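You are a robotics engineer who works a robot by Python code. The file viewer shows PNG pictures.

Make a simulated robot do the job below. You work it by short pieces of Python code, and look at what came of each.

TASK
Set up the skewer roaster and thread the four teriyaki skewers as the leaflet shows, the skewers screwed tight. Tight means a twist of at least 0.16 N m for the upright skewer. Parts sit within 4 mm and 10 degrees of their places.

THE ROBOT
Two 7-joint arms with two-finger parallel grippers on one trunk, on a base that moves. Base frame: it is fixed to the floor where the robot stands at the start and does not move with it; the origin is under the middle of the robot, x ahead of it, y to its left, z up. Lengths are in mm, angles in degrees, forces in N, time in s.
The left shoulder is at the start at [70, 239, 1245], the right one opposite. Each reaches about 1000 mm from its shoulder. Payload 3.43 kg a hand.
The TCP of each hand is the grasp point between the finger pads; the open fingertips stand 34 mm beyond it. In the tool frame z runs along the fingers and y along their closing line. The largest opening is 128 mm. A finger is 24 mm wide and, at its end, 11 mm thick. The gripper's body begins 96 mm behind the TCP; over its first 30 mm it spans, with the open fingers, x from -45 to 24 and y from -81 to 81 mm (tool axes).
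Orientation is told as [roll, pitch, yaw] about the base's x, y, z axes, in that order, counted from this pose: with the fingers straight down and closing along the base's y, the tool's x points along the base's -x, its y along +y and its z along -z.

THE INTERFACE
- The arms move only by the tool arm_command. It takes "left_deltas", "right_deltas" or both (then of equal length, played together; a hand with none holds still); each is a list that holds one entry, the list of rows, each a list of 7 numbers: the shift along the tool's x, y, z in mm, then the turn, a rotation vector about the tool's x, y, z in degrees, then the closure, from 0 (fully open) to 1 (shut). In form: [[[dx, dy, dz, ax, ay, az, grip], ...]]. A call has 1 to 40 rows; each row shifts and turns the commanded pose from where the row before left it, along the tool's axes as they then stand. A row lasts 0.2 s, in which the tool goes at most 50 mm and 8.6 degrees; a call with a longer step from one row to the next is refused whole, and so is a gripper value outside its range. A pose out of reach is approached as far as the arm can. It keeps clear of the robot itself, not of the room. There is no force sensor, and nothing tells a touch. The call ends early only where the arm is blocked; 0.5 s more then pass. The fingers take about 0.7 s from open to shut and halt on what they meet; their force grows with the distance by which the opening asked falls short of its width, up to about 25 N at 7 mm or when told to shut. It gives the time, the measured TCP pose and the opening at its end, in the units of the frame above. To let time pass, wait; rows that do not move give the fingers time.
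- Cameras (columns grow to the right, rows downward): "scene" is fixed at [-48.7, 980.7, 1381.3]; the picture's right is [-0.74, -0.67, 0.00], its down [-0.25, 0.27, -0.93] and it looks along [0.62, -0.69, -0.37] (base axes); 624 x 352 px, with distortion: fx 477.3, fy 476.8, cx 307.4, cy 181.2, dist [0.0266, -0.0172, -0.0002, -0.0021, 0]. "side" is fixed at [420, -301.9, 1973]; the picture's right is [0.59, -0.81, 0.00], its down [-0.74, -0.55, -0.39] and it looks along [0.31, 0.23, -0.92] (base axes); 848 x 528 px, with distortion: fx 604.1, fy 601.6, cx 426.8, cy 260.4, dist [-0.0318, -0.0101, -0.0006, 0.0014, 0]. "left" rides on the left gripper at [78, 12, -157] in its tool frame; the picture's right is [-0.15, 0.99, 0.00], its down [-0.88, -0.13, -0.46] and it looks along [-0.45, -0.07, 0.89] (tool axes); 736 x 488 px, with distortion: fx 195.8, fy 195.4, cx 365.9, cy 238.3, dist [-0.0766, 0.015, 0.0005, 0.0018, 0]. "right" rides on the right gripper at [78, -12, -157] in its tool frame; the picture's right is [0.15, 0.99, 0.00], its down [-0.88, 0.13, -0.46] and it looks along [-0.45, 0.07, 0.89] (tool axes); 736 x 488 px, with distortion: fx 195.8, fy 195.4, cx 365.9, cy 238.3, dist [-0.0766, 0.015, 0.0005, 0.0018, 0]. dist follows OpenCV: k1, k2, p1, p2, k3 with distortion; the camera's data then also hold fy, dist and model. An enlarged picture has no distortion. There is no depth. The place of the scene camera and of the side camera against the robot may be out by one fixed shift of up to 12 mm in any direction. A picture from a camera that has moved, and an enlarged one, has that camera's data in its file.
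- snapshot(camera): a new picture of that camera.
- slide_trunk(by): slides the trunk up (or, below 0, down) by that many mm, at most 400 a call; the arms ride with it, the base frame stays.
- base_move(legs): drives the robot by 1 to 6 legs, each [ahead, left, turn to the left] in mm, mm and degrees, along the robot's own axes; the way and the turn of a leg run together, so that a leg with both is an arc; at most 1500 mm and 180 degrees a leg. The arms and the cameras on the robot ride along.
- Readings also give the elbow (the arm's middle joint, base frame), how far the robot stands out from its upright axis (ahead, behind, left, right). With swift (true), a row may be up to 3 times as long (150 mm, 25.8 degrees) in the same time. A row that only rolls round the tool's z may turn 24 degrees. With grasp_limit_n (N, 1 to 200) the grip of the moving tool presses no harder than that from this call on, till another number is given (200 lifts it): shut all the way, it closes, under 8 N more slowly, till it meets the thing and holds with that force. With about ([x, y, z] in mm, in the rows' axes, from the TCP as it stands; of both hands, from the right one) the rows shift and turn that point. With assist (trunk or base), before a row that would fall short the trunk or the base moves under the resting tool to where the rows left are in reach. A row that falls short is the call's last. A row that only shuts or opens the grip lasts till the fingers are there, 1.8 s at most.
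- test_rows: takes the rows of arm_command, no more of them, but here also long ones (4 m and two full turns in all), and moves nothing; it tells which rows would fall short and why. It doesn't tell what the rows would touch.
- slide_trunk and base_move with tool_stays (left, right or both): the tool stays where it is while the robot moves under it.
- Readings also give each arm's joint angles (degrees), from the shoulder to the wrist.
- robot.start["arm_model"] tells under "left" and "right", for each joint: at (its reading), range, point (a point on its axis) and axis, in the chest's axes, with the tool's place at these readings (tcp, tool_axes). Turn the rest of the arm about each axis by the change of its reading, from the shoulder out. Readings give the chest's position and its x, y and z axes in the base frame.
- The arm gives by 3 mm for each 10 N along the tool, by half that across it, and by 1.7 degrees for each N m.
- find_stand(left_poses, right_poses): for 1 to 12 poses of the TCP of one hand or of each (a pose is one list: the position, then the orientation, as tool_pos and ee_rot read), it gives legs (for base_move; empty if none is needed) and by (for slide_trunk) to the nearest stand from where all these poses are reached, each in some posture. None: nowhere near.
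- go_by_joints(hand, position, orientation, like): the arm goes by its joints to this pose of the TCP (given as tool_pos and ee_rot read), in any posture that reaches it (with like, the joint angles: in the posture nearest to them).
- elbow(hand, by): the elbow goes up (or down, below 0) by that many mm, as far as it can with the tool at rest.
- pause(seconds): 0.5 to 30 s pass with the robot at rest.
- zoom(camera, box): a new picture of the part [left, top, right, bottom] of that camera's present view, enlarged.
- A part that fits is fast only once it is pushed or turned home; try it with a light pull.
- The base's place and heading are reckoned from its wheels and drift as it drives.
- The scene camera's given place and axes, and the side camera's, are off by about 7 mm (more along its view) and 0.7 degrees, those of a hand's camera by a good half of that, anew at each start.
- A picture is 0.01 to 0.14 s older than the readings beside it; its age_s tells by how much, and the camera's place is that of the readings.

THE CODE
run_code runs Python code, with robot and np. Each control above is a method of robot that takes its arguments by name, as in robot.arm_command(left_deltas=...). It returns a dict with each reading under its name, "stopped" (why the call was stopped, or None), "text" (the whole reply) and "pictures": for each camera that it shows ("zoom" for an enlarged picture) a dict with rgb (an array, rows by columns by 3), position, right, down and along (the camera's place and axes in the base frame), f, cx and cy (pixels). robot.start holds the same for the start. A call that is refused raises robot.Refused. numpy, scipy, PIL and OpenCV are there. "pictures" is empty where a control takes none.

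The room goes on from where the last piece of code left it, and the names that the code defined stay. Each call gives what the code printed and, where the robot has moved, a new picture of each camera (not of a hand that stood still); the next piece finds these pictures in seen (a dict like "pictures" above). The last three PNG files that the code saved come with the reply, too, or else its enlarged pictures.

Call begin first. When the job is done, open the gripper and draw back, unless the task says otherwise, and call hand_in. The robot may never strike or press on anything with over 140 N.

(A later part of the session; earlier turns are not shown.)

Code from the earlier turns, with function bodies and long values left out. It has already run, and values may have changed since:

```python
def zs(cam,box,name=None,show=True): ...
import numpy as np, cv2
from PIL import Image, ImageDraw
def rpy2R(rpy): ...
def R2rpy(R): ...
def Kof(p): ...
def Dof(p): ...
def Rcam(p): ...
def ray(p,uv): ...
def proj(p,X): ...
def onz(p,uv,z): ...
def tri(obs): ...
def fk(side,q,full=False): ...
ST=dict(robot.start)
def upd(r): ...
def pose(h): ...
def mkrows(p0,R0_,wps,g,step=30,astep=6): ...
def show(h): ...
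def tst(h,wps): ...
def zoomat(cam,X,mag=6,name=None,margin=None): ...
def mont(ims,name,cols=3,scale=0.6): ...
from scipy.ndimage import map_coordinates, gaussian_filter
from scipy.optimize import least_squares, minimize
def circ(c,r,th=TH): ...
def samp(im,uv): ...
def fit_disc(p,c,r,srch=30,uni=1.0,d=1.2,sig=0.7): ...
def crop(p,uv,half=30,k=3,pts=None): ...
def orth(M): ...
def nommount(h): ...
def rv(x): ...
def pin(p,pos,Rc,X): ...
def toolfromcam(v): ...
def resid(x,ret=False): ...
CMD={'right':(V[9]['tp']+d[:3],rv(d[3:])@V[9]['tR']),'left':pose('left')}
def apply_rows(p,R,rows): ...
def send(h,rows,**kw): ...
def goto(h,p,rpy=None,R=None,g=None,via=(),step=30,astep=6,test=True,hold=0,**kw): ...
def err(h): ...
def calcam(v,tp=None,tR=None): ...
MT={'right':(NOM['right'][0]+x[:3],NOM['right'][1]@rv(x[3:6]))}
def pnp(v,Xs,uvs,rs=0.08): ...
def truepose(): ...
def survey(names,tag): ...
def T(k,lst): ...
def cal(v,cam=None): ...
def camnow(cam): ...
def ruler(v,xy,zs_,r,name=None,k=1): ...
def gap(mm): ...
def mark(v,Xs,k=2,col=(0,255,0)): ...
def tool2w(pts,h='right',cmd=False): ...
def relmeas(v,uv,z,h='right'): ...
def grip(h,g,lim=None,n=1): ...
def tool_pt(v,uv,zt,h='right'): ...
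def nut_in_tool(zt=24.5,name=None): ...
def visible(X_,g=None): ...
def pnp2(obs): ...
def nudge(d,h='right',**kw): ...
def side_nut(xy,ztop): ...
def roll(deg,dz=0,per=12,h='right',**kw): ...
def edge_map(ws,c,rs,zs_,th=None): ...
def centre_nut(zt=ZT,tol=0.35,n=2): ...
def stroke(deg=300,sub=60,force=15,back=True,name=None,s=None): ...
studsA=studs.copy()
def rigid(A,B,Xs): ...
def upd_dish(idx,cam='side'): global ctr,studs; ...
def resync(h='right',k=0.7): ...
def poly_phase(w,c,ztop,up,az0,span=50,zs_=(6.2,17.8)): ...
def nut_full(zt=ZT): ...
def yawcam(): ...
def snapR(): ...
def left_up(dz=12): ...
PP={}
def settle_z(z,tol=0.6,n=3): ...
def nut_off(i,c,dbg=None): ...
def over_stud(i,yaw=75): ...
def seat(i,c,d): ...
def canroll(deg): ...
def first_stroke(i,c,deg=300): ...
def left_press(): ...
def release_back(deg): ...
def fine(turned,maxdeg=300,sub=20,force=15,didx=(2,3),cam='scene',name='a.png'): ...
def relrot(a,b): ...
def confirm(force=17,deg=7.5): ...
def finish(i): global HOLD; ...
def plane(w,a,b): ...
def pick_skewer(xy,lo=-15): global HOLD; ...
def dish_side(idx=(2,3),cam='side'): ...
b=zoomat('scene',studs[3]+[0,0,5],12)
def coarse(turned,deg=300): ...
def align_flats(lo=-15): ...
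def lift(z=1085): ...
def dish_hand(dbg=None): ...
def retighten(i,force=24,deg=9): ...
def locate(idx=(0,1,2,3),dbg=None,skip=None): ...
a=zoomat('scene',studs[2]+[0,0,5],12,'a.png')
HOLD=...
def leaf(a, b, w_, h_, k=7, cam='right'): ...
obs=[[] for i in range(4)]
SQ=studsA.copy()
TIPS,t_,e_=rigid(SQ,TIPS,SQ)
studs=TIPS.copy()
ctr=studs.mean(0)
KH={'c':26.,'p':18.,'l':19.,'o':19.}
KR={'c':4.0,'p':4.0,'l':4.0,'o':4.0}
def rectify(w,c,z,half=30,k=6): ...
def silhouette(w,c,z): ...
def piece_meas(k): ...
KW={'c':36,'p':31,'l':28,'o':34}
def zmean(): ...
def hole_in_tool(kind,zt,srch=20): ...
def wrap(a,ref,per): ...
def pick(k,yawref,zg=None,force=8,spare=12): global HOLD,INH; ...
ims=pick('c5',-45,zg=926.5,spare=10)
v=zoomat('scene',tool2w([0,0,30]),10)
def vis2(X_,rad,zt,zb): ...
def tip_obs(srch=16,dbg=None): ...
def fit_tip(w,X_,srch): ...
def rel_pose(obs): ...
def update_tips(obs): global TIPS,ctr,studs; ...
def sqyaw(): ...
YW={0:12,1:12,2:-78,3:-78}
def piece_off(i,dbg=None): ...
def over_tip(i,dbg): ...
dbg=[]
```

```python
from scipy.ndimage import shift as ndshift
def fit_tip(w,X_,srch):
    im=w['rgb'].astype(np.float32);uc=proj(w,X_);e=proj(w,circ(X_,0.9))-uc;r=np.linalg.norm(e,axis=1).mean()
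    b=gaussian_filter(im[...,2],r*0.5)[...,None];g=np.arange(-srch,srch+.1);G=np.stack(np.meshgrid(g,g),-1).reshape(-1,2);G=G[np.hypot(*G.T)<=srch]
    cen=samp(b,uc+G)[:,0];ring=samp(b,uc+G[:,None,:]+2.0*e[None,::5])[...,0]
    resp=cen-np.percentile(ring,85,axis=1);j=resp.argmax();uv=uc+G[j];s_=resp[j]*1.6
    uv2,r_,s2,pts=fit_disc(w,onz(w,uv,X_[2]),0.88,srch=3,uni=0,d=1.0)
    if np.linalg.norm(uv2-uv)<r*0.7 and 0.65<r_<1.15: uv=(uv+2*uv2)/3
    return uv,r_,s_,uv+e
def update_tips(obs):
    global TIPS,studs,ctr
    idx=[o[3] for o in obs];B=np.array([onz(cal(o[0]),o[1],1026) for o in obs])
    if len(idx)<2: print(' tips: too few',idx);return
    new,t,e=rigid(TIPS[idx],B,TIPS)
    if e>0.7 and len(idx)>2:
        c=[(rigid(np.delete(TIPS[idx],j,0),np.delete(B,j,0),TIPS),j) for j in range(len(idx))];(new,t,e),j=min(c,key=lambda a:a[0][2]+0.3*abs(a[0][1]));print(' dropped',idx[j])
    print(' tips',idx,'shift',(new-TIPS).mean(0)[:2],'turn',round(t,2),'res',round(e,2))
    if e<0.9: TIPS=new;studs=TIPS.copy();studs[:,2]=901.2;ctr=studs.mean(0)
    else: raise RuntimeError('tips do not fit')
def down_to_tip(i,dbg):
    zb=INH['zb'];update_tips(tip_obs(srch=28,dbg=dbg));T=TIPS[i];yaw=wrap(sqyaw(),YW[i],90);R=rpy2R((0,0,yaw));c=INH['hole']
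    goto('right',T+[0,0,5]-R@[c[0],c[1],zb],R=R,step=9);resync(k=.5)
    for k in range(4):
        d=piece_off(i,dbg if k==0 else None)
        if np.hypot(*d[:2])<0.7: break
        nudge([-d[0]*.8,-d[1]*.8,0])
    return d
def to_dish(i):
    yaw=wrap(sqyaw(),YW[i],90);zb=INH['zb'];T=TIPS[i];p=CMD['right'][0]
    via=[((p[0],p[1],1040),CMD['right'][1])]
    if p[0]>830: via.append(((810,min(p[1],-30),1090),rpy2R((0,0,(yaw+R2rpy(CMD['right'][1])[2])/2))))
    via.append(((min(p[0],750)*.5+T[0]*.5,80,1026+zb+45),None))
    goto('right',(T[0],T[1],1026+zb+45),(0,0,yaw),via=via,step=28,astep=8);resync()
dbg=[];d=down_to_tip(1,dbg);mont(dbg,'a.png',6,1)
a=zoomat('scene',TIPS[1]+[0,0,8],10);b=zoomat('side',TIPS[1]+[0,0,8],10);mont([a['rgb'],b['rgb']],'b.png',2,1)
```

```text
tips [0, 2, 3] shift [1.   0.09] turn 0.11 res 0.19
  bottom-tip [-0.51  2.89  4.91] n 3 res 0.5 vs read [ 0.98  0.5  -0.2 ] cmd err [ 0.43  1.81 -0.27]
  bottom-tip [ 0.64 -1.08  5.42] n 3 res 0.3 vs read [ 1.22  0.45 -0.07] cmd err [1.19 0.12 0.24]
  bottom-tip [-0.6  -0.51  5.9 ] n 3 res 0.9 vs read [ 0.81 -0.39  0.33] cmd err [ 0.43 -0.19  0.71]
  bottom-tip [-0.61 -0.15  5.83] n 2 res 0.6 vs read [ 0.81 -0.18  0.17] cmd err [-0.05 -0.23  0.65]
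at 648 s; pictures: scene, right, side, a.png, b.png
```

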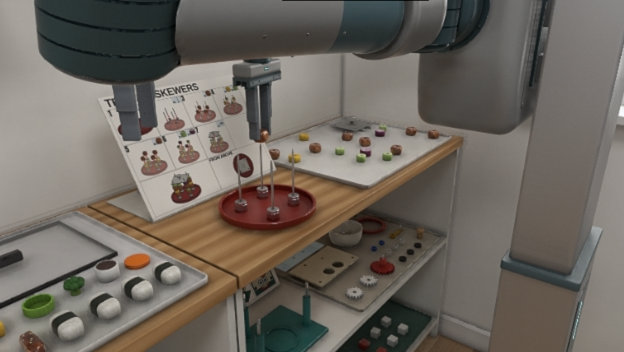

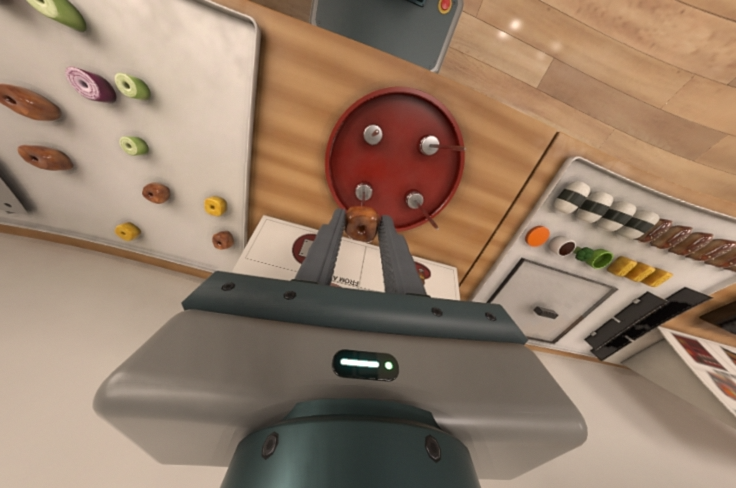

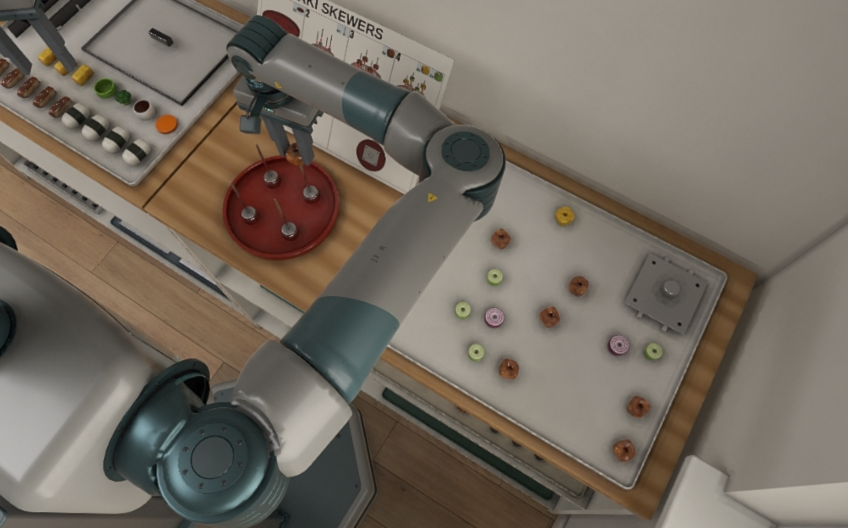

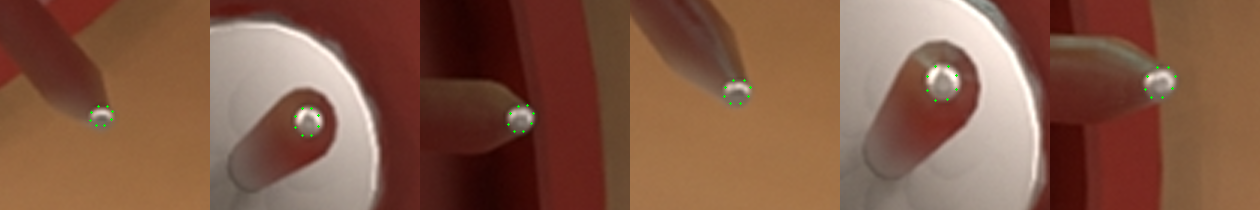

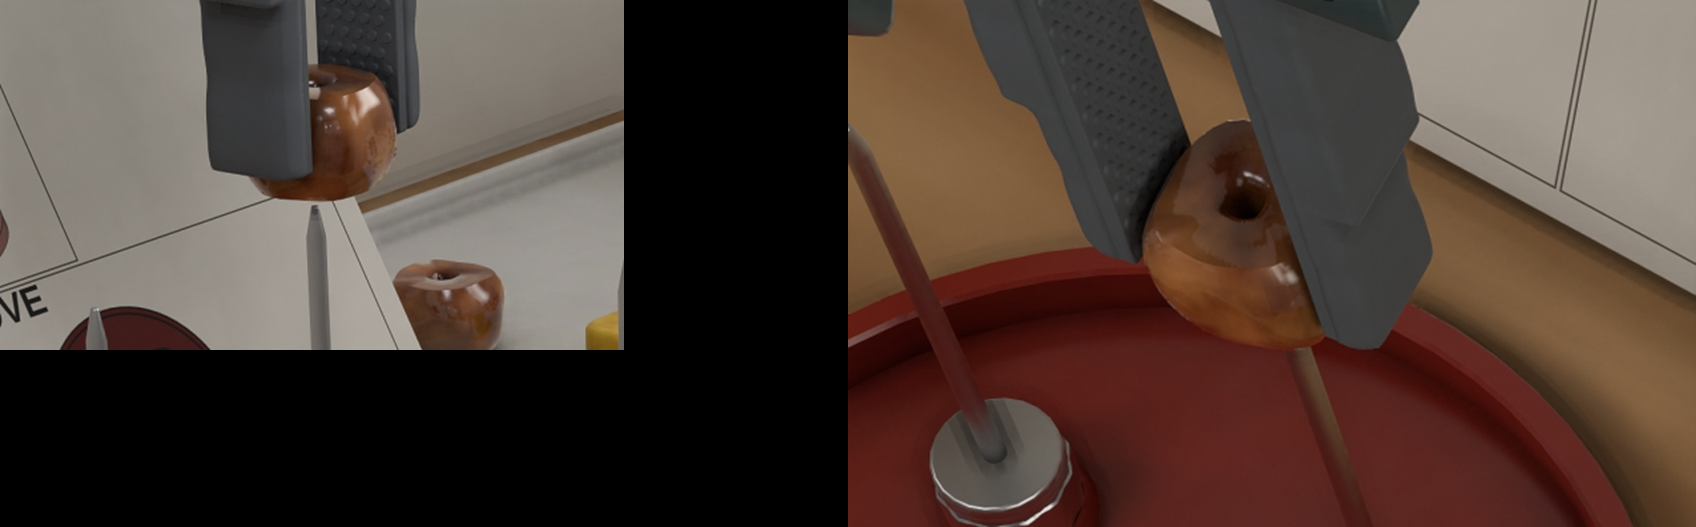

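```python
nudge([0.3,0,-13],step=3.5);d=piece_off(1);c1=hole_in_tool('c',INH['zt']);print(c1[:3],ST['right_finger_gap'])
nudge([0,0,-27],step=5);d=piece_off(1);c2=hole_in_tool('c',INH['zt']);print(c2[:3],ST['right_finger_gap'])
b=zoomat('scene',TIPS[1]+[0,0,-15],10);mont([c1[3],c2[3],b['rgb']],'a.png',3,1)
```

```text
bottom-tip [-0.81  0.34 -6.6 ] n 2 res 0.3 vs read [ 0.43 -0.17  0.1 ] cmd err [-0.55  0.23  1.22]
(array([-0.22, -0.41, 18.54]), np.float64(4.343376018654855), np.float64(4.9372100830078125)) 36.6
  bottom-tip [ -1.02  -0.27 -34.18] n 4 res 13.4 vs read [ 0.62 -0.16  0.68] cmd err [-0.75 -0.36  0.64]
(array([-0.23, -0.15, 18.54]), np.float64(4.0960340101523744), np.float64(4.48844575881958)) 36.6
at 651 s; pictures: scene, right, side, a.png
```

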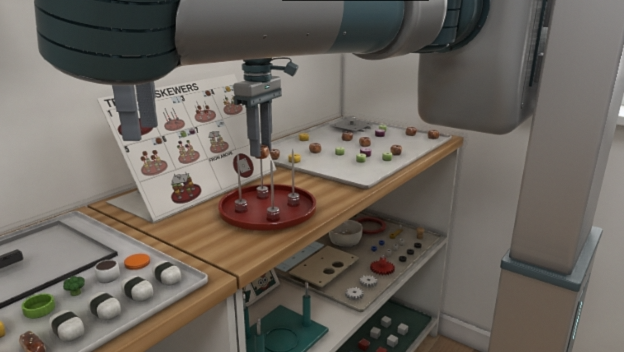

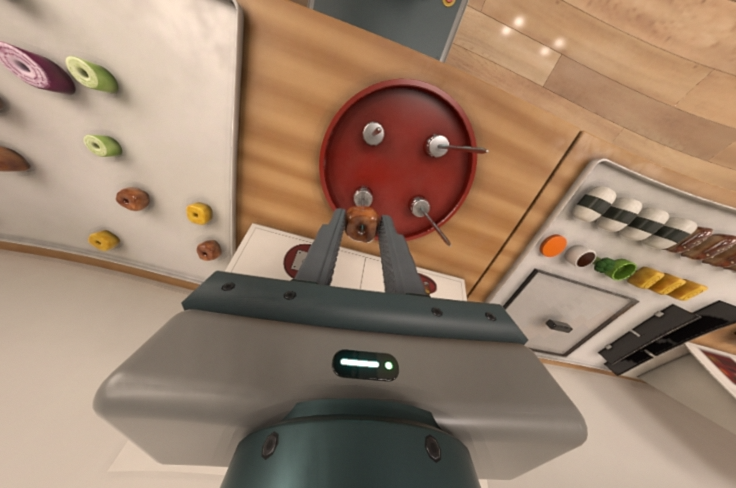

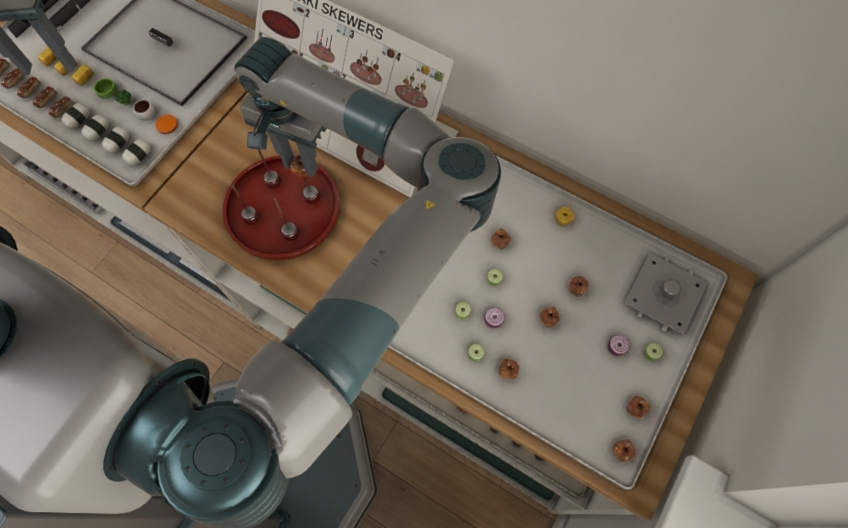

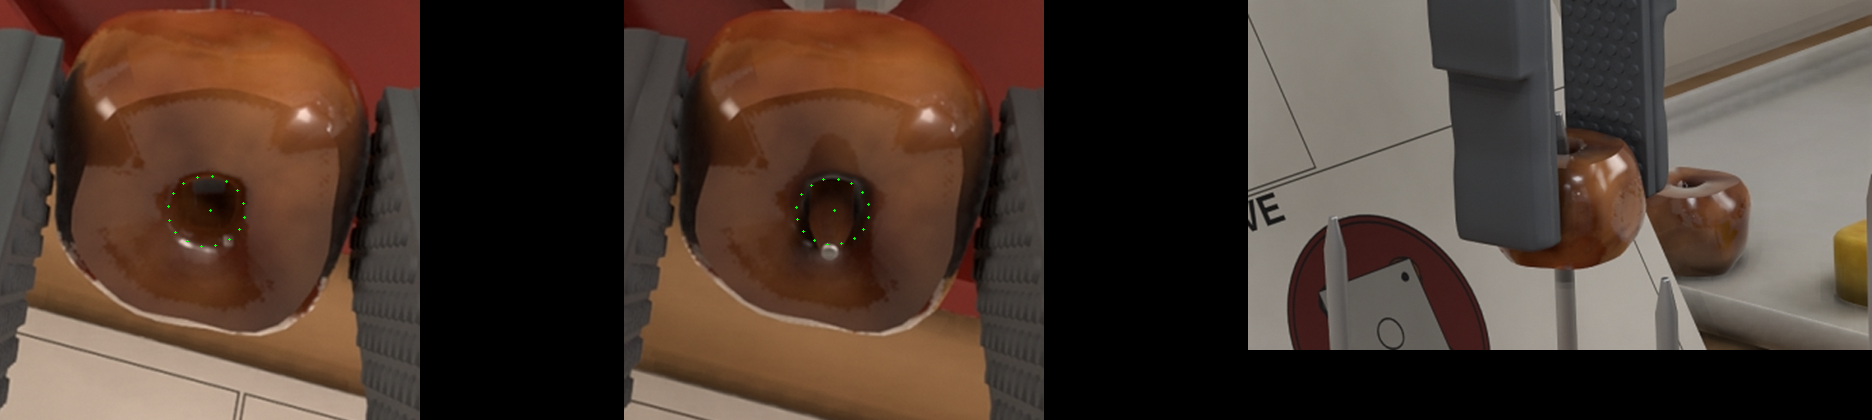

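```python
STACK={i:909.2 for i in range(4)}
def piece_off(i,dbg=None,quiet=False):
    obs=[o for o in tip_obs(dbg=dbg) if o[3]!=i];c=INH['hole']
    if obs:
        p,R,x_,e=rel_pose(obs)
        if e>4 and len(obs)>2:
            cand=[rel_pose(obs[:j]+obs[j+1:]) for j in range(len(obs))];p,R,x_,e=min(cand,key=lambda a:a[3])
    if not obs or e>4: (p,R),x_,e,obs=pose('right'),np.zeros(6),0,[]
    d=p+R@[c[0],c[1],INH['zb']]-TIPS[i]
    if not quiet: print('  bottom-tip',d,'n',len(obs),'res',round(e,1),'vs read',x_[:2],'cmd err',p-CMD['right'][0])
    return d
def carry_down(i,d):
    global HOLD
    zf=STACK[i]+0.6-1026;log=[]
    while d[2]-zf>1.0:
        dz=min(30,d[2]-zf)
        if 6<d[2]-zf<34: dz=d[2]-zf-4
        lat=-d[:2]*0.6*(np.hypot(*d[:2])>0.6);nudge([*lat,-dz],step=6 if dz>8 else 2.5);z0=d[2];d=piece_off(i,quiet=True);log.append(np.round(d,1).tolist())
        if z0-d[2]<dz-3.5: print(log);raise RuntimeError('piece does not go down')
        if len(log)>9: break
    print('  path',log)
    c=hole_in_tool(INH['kind'],INH['zt']);grip('right',gap(KW[INH['kind']]+12));HOLD=False;STACK[i]+=KH[INH['kind']]
    resync(k=.6);p=CMD['right'][0];goto('right',(p[0],p[1],1085),via=[((p[0],p[1],p[2]+22),None)],step=20)
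    return c[3]
im=carry_down(1,d)
v=zoomat('scene',[*TIPS[1][:2],925],10);a=ruler(v,TIPS[1][:2],[909.2,935.2],[13,14]);v=zoomat('right',[*TIPS[1][:2],925]);mont([im,a,v['rgb']],'a.png',3,0.8)
update_tips(tip_obs(srch=28))
```

```text
path [[-0.5, 1.4, -64.1], [0.6, 0.6, -93.2], [0.4, -0.3, -112.8], [-0.2, 0.2, -116.3]]
 dropped 2
 tips [0, 1, 2, 3] shift [-0.54 -0.23] turn -0.01 res 0.05
at 659 s; pictures: scene, right, side, a.png
```

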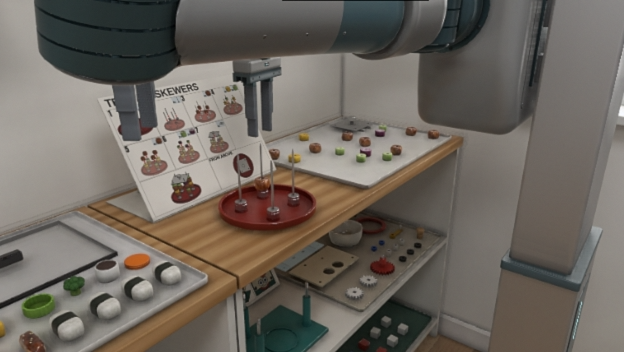

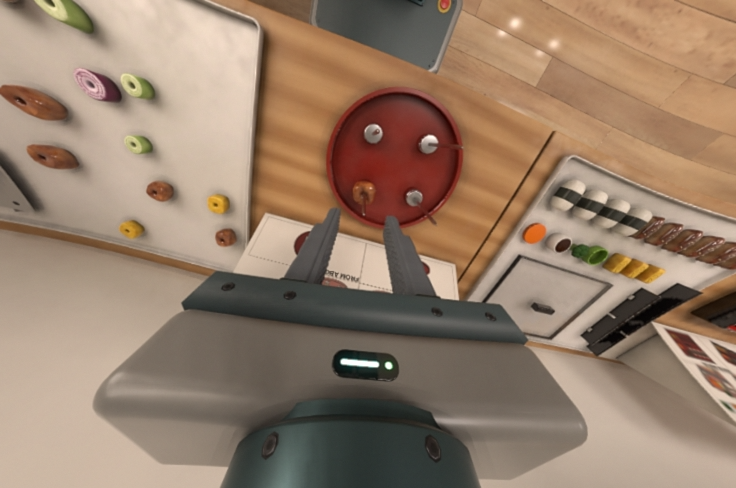

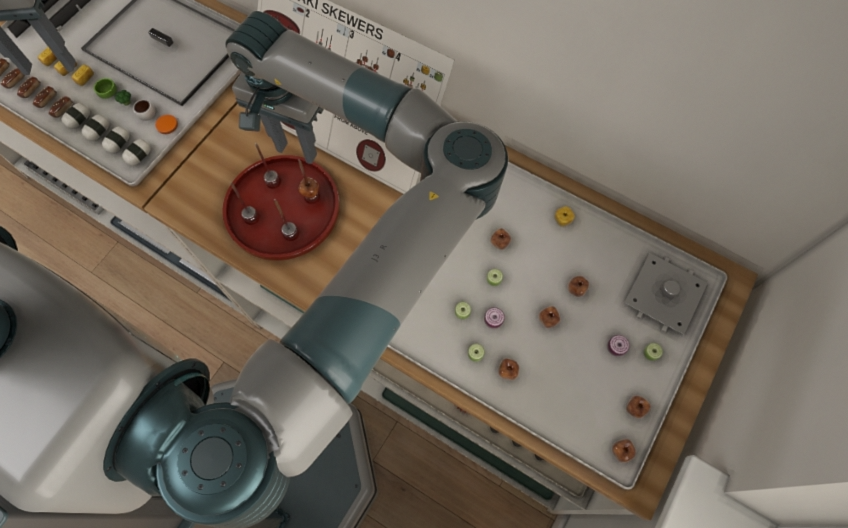

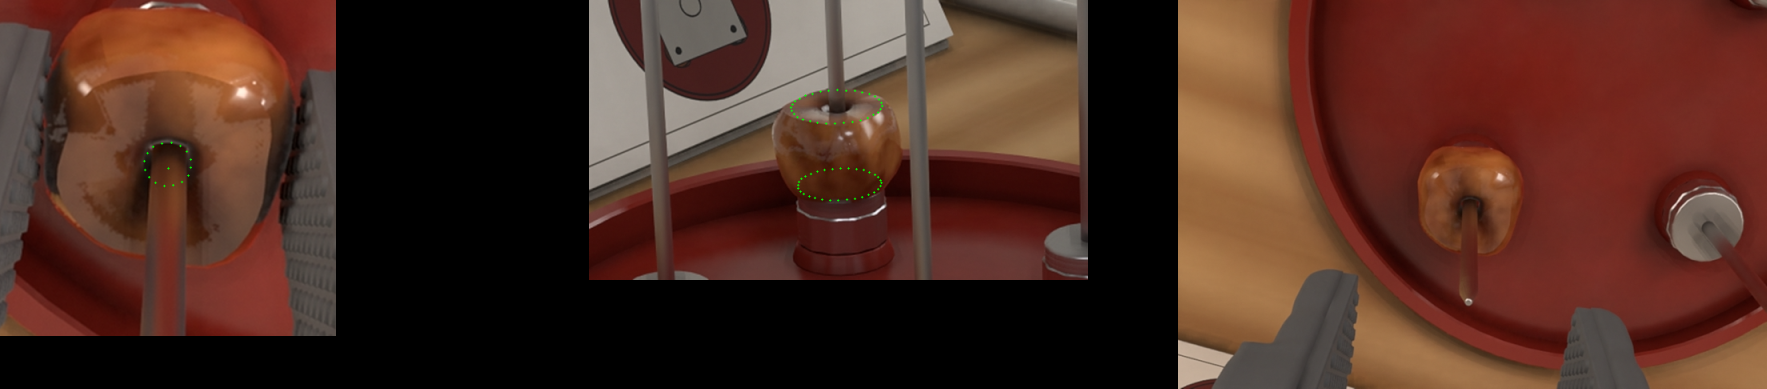

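```python
def fetch(k,yawref=-45,**kw):
    c=PP[k];p=CMD['right'][0];y0=R2rpy(CMD['right'][1])[2]
    via=[((min(p[0],750),60,1085),rpy2R((0,0,(y0+yawref)/2)))]
    if c[0]>830: via.append(((820,-80,1060),rpy2R((0,0,yawref))))
    elif c[1]<-150: via.append(((760,-120,1050),rpy2R((0,0,yawref))))
    goto('right',(c[0],c[1],1005),(0,0,yawref),via=via,g=gap(72),step=28,astep=8);resync()
    ims=pick(k,yawref,**kw);show('right');return ims
def thread(i):
    dbg=[];to_dish(i);d=down_to_tip(i,dbg);assert np.hypot(*d[:2])<1.5
    k=INH['kind'];c0=hole_in_tool(k,INH['zt'])
    nudge([-d[0]*.4,-d[1]*.4,-d[2]-7],step=3.5);d=piece_off(i);c1=hole_in_tool(k,INH['zt']);print('  in hand',c0[0][:2],c1[0][:2],ST['right_finger_gap'])
    if d[2]>-4.5 or np.linalg.norm(c1[0]-c0[0])>1.8: mont([c0[3],c1[3]],'a.png',2,1);raise RuntimeError('caught on the tip')
    z=STACK[i];im=carry_down(i,d)
    v=zoomat('scene',[*TIPS[i][:2],z+10],9);a=ruler(v,TIPS[i][:2],[z,STACK[i]],[13,14])
    return [c0[3],im,a]
ims=fetch('c6');ims2=thread(0);mont(ims,'a.png',4,0.8);mont(ims2,'b.png',3,0.8)
```

```text
c6 centroid [ 702.74 -284.34] face 20.9 0.099 dia 38.5 hole [ 701.95 -284.44] 4.01 5.2
c6 centroid [ 702.31 -284.49] face 25.8 0.08 dia 38.9 hole [ 701.83 -284.05] 3.97 5.4
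 before [-2.79  2.67 17.29] 4.19 yaw -64.2
 held gap 37.5 37.5 hole [ 2.24 -0.52 17.63] 3.95 4.6
right [704.6, -285.6, 990.0] [0.4, 0.2, -64.0] gap 37.5 q [66.0, 78.3, -84.4, 125.5, -104.6, 77.8, -63.2] elb [478.8, -528.0, 1307.4] chest [251.6, 108.7, 1348.5] t 673.2
 tips [1, 2, 3] shift [-0.17 -1.08] turn -0.03 res 0.25
  bottom-tip [1.97 0.58 3.91] n 3 res 0.6 vs read [ 2.15 -1.12] cmd err [ 2.22 -0.01 -0.54]
  bottom-tip [-1.76  0.46  4.78] n 3 res 0.4 vs read [-0.04 -1.68] cmd err [0.09 0.42 0.33]
  bottom-tip [-0.26 -0.55  4.65] n 3 res 0.5 vs read [-0.69 -1.33] cmd err [ 0.18 -0.28  0.2 ]
  bottom-tip [-0.24 -0.28 -5.92] n 3 res 0.8 vs read [-0.46 -1.28] cmd err [ 0.11 -0.21  1.28]
  in hand [ 1.38 -0.82] [ 0.43 -0.57] 37.5
  path [[-1.0, -0.3, -36.2], [-0.4, -1.0, -66.7], [-0.1, -0.5, -96.8], [-0.5, -0.7, -112.3], [-0.3, -0.1, -116.2]]
at 692 s; pictures: scene, right, side, a.png, b.png
```

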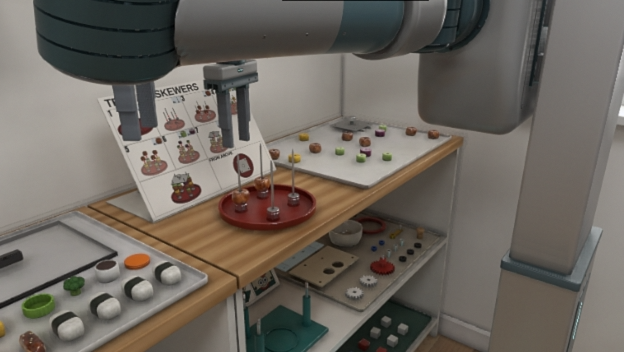

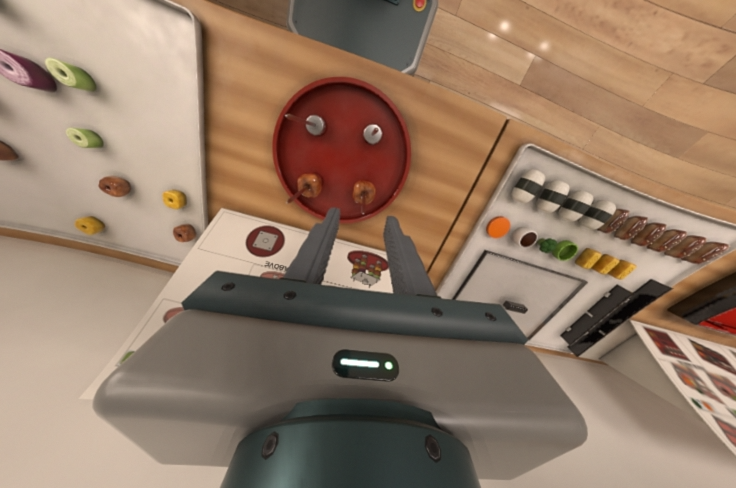

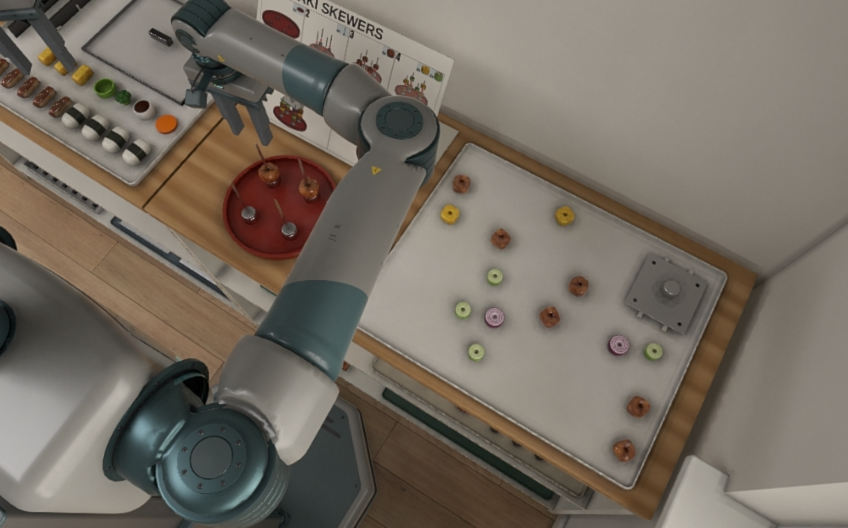

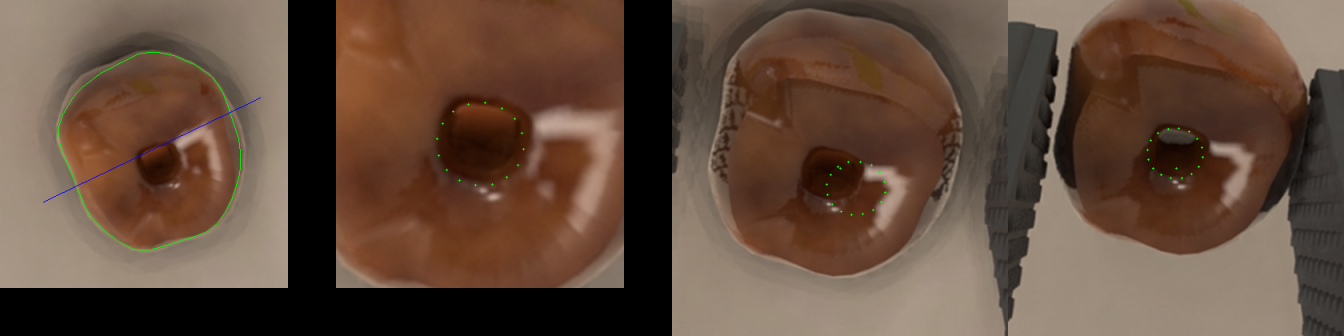

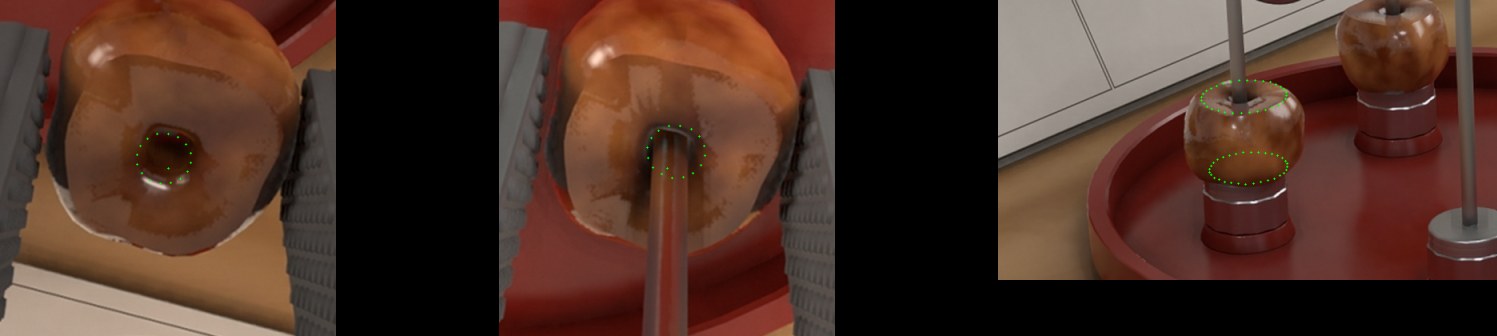

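```python
def fit_hole(w,X_,r0,srch):
    im=w['rgb'].astype(np.float32);L=np.log(im[...,:2].mean(-1)+8);uc=proj(w,X_);e=proj(w,circ(X_,r0))-uc;r=np.linalg.norm(e,axis=1).mean()
    b=gaussian_filter(L,1.0)[...,None]
    def score(G):
        P=uc+G[:,None,:]
        inn=(samp(b,P+0.85*e[None,::2])+samp(b,P+0.65*e[None,::2]))[...,0]/2;out=(samp(b,P+1.25*e[None,::2])+samp(b,P+1.5*e[None,::2]))[...,0]/2
        return np.tanh((out-inn)/0.45).mean(1)
    g=np.arange(-srch,srch+.1);G=np.stack(np.meshgrid(g,g),-1).reshape(-1,2);s_=score(G)
    k=s_>s_.max()*0.93;k&=np.linalg.norm(G-G[s_.argmax()],axis=1)<r*0.5;uv=uc+G[k].mean(0)
    return uv,r0,s_.max(),uv+e
def hole_in_tool(kind,zt,srch=22):
    v=zoomat('right',tool2w([0,0,zt]));w=calcam(v,np.zeros(3),np.eye(3))
    uv,r_,s_,pts=fit_hole(w,[0,0,zt],KR[kind],srch);c=onz(w,uv,zt)
    return c,r_,s_,crop(v,proj(w,[0,0,zt]),140,1.5,np.r_[pts[::4],[proj(w,[0,0,zt])]])
def piece_meas(k):
    kind=k[0];c=PP[k];v=zoomat('right',[c[0],c[1],883+KH[kind]/2]);w=cal(v)
    xy,face,q,dia,im=silhouette(w,c,883+KH[kind]/2)
    zt=883+KH[kind]-1;uv,r_,s_,pts=fit_hole(w,[*xy,zt],KR[kind],14);h=onz(w,uv,zt)
    print(k,'centroid',xy,'face',round(face,1),round(q,3),'dia',round(dia,1),'hole',h[:2],round(s_,2))
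    return xy,face,h,[im,crop(v,uv,60,3,pts[::4])]
ims=fetch('c4');ims2=thread(2);mont(ims,'a.png',4,0.8);mont(ims2,'b.png',3,0.8)
```

```text
c4 centroid [ 829.17 -292.38] face 59.2 0.165 dia 38.7 hole [ 827.6  -291.17] 0.83
c4 centroid [ 828.86 -292.06] face 59.2 0.152 dia 38.6 hole [ 827.1  -291.14] 0.83
 before [ 1.06 -2.3  16.53] 4.0 yaw -30.8
 held gap 36.9 36.9 hole [-0.73  0.77 16.35] 4.0 0.7
right [827.3, -292.6, 989.3] [0.2, 0.0, -30.8] gap 36.9 q [69.5, 66.7, -81.5, 103.7, -100.4, 81.5, -107.7] elb [555.1, -490.8, 1278.1] chest [252.9, 108.4, 1346.0] t 706.8
 tips [0, 1, 3] shift [-1.17  2.05] turn -0.01 res 0.16
  bottom-tip [-0.15  0.69  6.17] n 3 res 0.7 vs read [-1.22  1.38] cmd err [-0.68  1.17  0.15]
  bottom-tip [ 0.08 -0.21  6.01] n 3 res 0.5 vs read [-0.91  0.49] cmd err [-0.62  0.78 -0.02]
  bottom-tip [ 0.85 -1.25 -7.64] n 3 res 0.7 vs read [-1.   0.3] cmd err [ 0.2  -0.32 -0.65]
  in hand [-0.16 -0.01] [-0.13 -0.06] 36.9
  path [[0.1, -0.4, -36.9], [0.2, -0.3, -66.0], [0.6, -0.6, -96.1], [0.6, -0.6, -111.6], [0.3, -0.5, -116.1]]
at 724 s; pictures: scene, right, side, a.png, b.png
```

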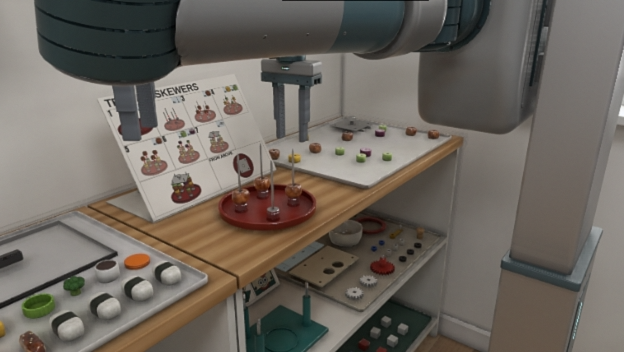

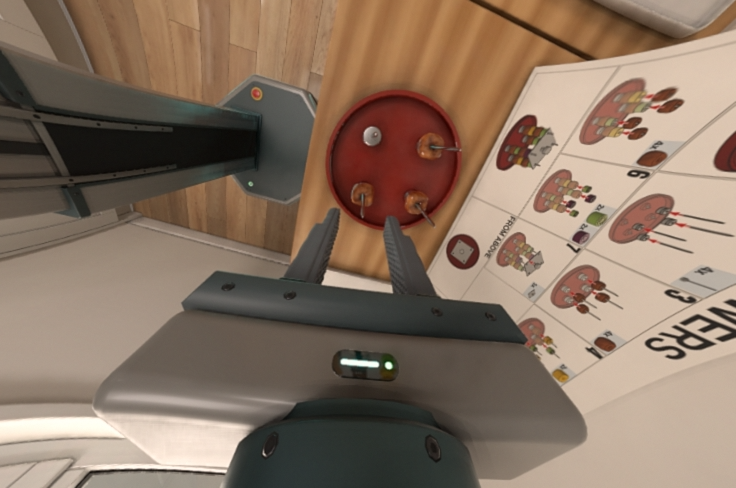

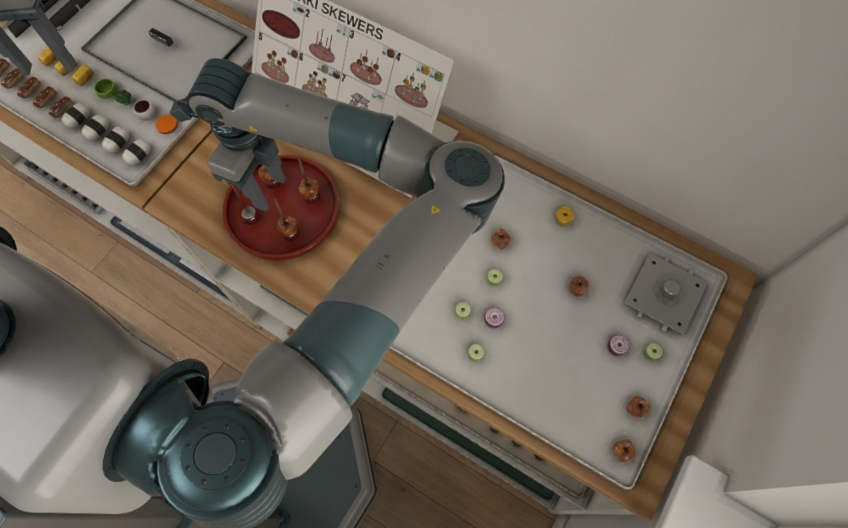

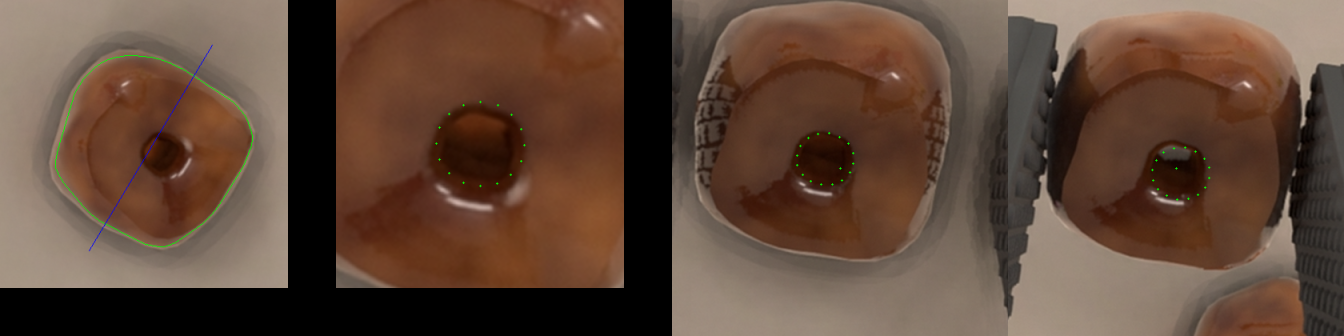

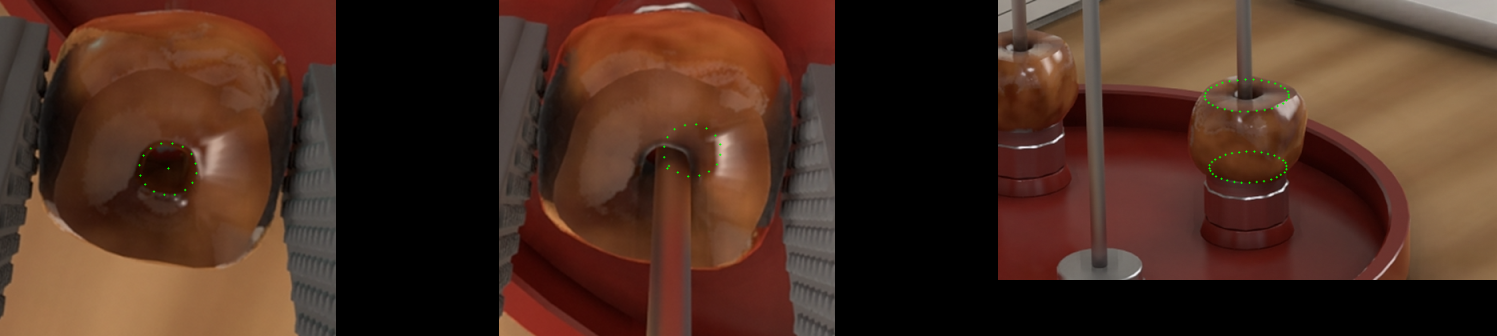

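```python
def thread(i):
    dbg=[];to_dish(i);k=INH['kind']
    c0=hole_in_tool(k,INH['zt']);print('  hole',INH['hole'][:2],c0[0][:2],round(c0[2],2))
    if np.linalg.norm(c0[0]-INH['hole'])>2: mont([c0[3]],'a.png',1,1);raise RuntimeError('piece moved in the hand')
    INH['hole']=(INH['hole']+2*c0[0])/3
    d=down_to_tip(i,dbg);assert np.hypot(*d[:2])<1.5
    c0=hole_in_tool(k,INH['zt'])
    nudge([-d[0]*.4,-d[1]*.4,-d[2]-7],step=3.5);d=piece_off(i);c1=hole_in_tool(k,INH['zt']);print('  in hand',c0[0][:2],c1[0][:2],ST['right_finger_gap'])
    if d[2]>-4.5 or np.linalg.norm(c1[0]-c0[0])>1.8: mont([c0[3],c1[3]],'a.png',2,1);raise RuntimeError('caught on the tip')
    z=STACK[i];im=carry_down(i,d)
    v=zoomat('scene',[*TIPS[i][:2],z+10],9);a=ruler(v,TIPS[i][:2],[z,STACK[i]],[13,14])
    return [c0[3],im,a]
ims=fetch('c2');ims2=thread(3);mont(ims,'a.png',4,0.8);mont(ims2,'b.png',3,0.8)
```

```text
c2 centroid [ 910.45 -132.29] face 80.0 0.172 dia 38.7 hole [ 908.74 -131.18] 0.79
c2 centroid [ 911.17 -131.79] face 80.7 0.148 dia 38.7 hole [ 909.02 -131.58] 0.77
 before [ 1.98  1.01 17.34] 4.0 yaw -9.3
 held gap 37.2 37.2 hole [ 0.6   0.4  16.54] 4.0 0.7
right [909.4, -130.9, 990.6] [0.0, 0.1, -9.4] gap 37.2 q [76.5, 44.6, -86.9, 92.3, -100.0, 83.9, -118.2] elb [676.0, -378.7, 1268.9] chest [253.6, 110.4, 1342.6] t 737.0
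  hole [0.6 0.4] [ 1.14 -0.12] 0.88
 tips [0, 2] shift [ 2.03 -0.56] turn -0.08 res 0.04
  bottom-tip [ 0.77 -0.1   4.41] n 1 res 0.1 vs read [1.48 0.44] cmd err [ 1.31  0.45 -0.62]
  bottom-tip [ 0.21 -0.15  5.19] n 1 res 0.0 vs read [ 0.15 -0.4 ] cmd err [1.34 0.28 0.16]
  bottom-tip [-0.6   0.28 -6.94] n 1 res 0.1 vs read [0.96 0.71] cmd err [0.65 0.67 0.22]
  in hand [ 1.09 -0.1 ] [ 1.15 -0.11] 37.2
  path [[-0.6, -0.4, -37.0], [-0.3, 0.4, -68.0], [-0.6, 0.9, -97.3], [0.2, -0.3, -111.3], [0.5, -0.5, -114.5], [0.6, -0.5, -114.5], [0.5, -0.5, -114.5], [-0.7, 0.1, -120.1]]
at 756 s; pictures: scene, right, side, a.png, b.png
```

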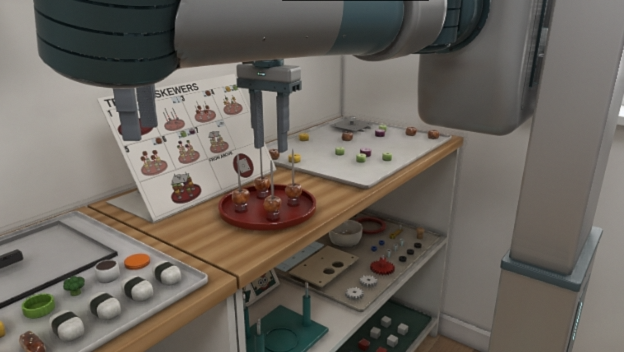

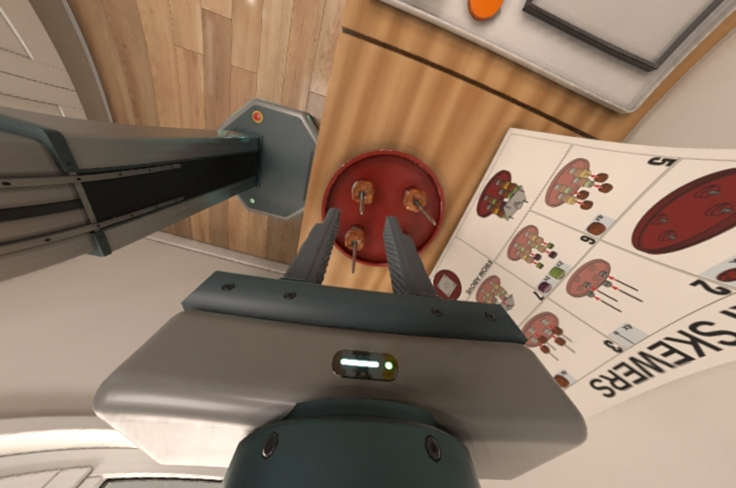

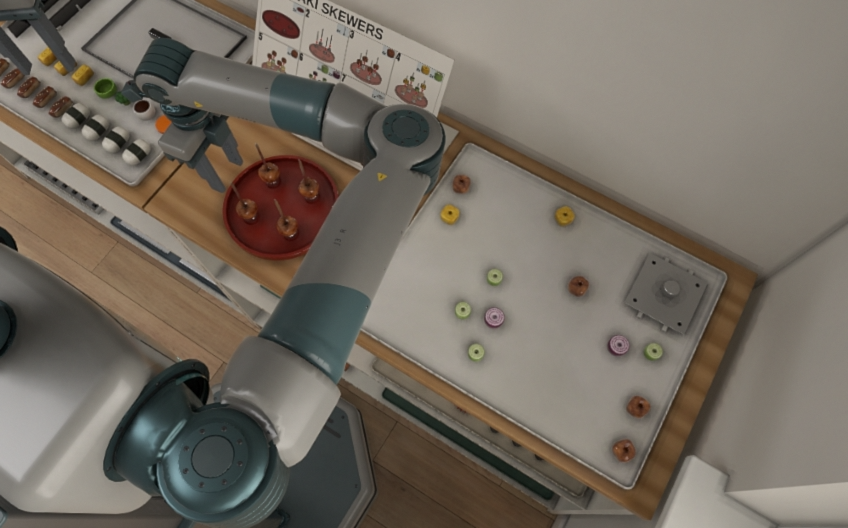

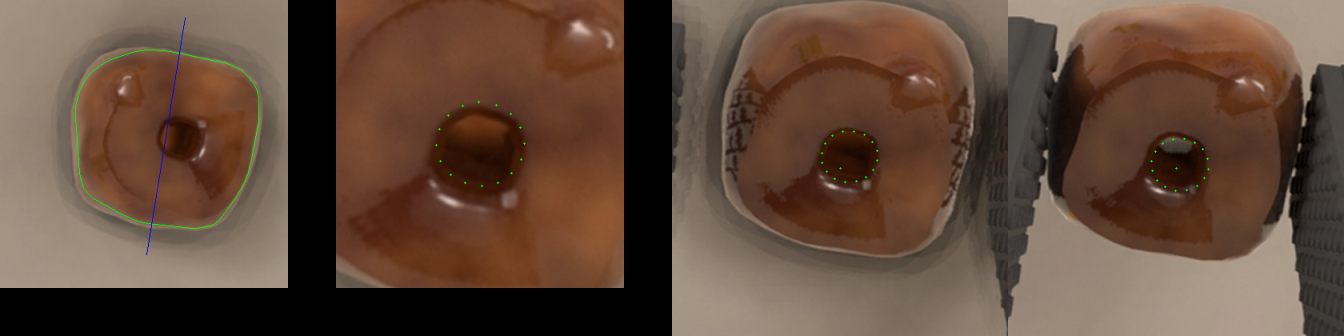

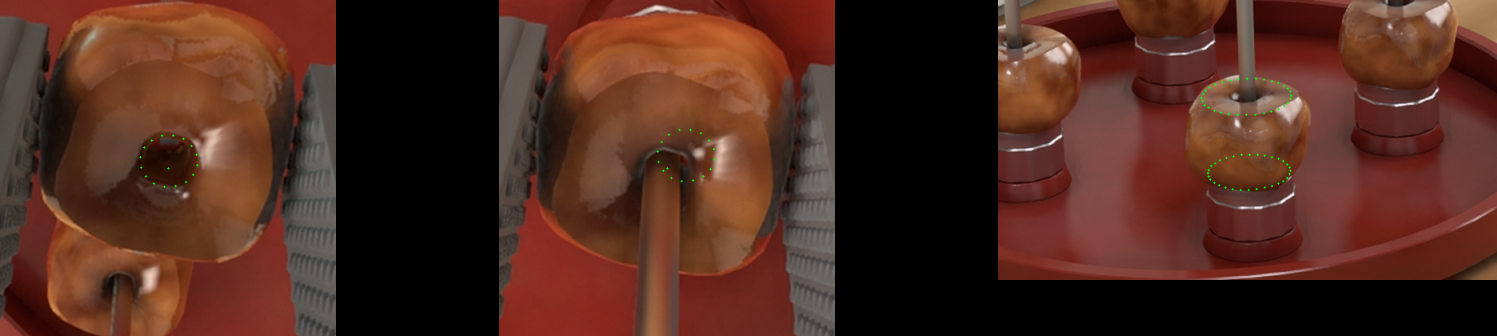

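```python
def carry_down(i,d):
    global HOLD
    zf=STACK[i]+0.8-1026;log=[];small=0
    while d[2]-zf>1.3 and small<2:
        dz=min(30,d[2]-zf)
        if 6<d[2]-zf<34: dz=d[2]-zf-4
        if dz<6 and d[2]-zf<=6: small+=1
        lat=-d[:2]*0.6*(np.hypot(*d[:2])>0.6);nudge([*lat,-dz],step=6 if dz>8 else 2.5);z0=d[2];d=piece_off(i,quiet=True);log.append(np.round(d,1).tolist())
        if z0-d[2]<dz-3.5: print(log);raise RuntimeError('piece does not go down')
        if len(log)>9: break
    print('  path',log)
    c=hole_in_tool(INH['kind'],INH['zt']);grip('right',gap(KW[INH['kind']]+12));HOLD=False;STACK[i]+=KH[INH['kind']]
    resync(k=.6);p=CMD['right'][0];goto('right',(p[0],p[1],1085),via=[((p[0],p[1],p[2]+22),None)],step=20)
    return c[3]
YW[3]=-168
ims=[]
for k,r in(('p1',15.5),('l2',13.8),('o1',17)):
    v=zoomat('scene',[*PP[k][:2],893],16);ims.append(ruler(v,PP[k][:2],[883,883+KH[k[0]]],[r,r]))
mont(ims,'a.png',3,1)
```

```text
at 756 s; pictures: a.png
```

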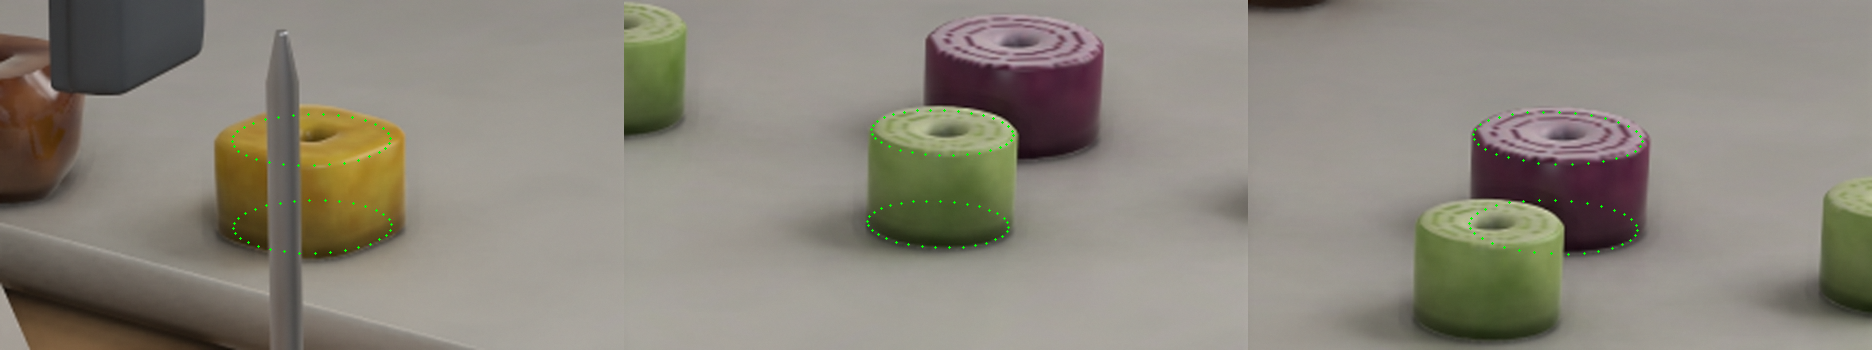

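```python
KH.update(p=19.5,l=19.5,o=19.5);KW.update(p=33,l=28,o=35)
ims=fetch('p1',-30);mont(ims,'a.png',4,0.8);ims2=thread(1);mont(ims2,'b.png',3,0.8)
```

```text
p1 centroid [898.2  -20.91] face 2.5 0.158 dia 38.9 hole [896.81 -20.33] 0.8
p1 centroid [897.86 -20.73] face 2.6 0.156 dia 38.9 hole [896.28 -21.03] 0.79
 before [ 3.37 -0.25 21.31] 4.0 yaw 2.6
 held gap 34.5 34.5 hole [-1.66 -0.1  22.3 ] 4.0 0.7
right [897.3, -21.9, 989.9] [0.1, -0.3, 2.8] gap 34.5 q [78.6, 34.3, -90.8, 93.4, -100.1, 83.0, -118.6] elb [718.9, -311.1, 1273.7] chest [252.9, 109.8, 1345.7] t 769.4
  hole [-1.66 -0.1 ] [-1.35 -0.06] 0.82
 tips [0, 2, 3] shift [-1.15  0.18] turn 0.11 res 0.05
  bottom-tip [-0.21  0.73  2.6 ] n 3 res 0.3 vs read [ 0.04 -0.11] cmd err [-0.14  0.69 -1.15]
  bottom-tip [0.61 0.53 2.17] n 3 res 0.5 vs read [-0.35  0.58] cmd err [ 0.52  1.09 -1.58]
  bottom-tip [0.79 0.4  2.16] n 3 res 0.5 vs read [-0.26  0.64] cmd err [ 1.19  1.38 -1.59]
  bottom-tip [-0.64 -0.43  2.29] n 3 res 0.2 vs read [-0.04  0.18] cmd err [ 0.37  0.85 -1.46]
  bottom-tip [ 0.8   0.33 -6.82] n 3 res 0.9 vs read [-0.84  0.66] cmd err [ 1.06  1.08 -1.29]
  in hand [-1.33 -0.08] [-1.31 -0.07] 34.5
  path [[0.1, -0.5, -36.9], [0.8, -0.6, -66.9], [0.1, 1.0, -85.4], [-0.0, -0.0, -89.5]]
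at 786 s; pictures: scene, right, side, a.png, b.png
```

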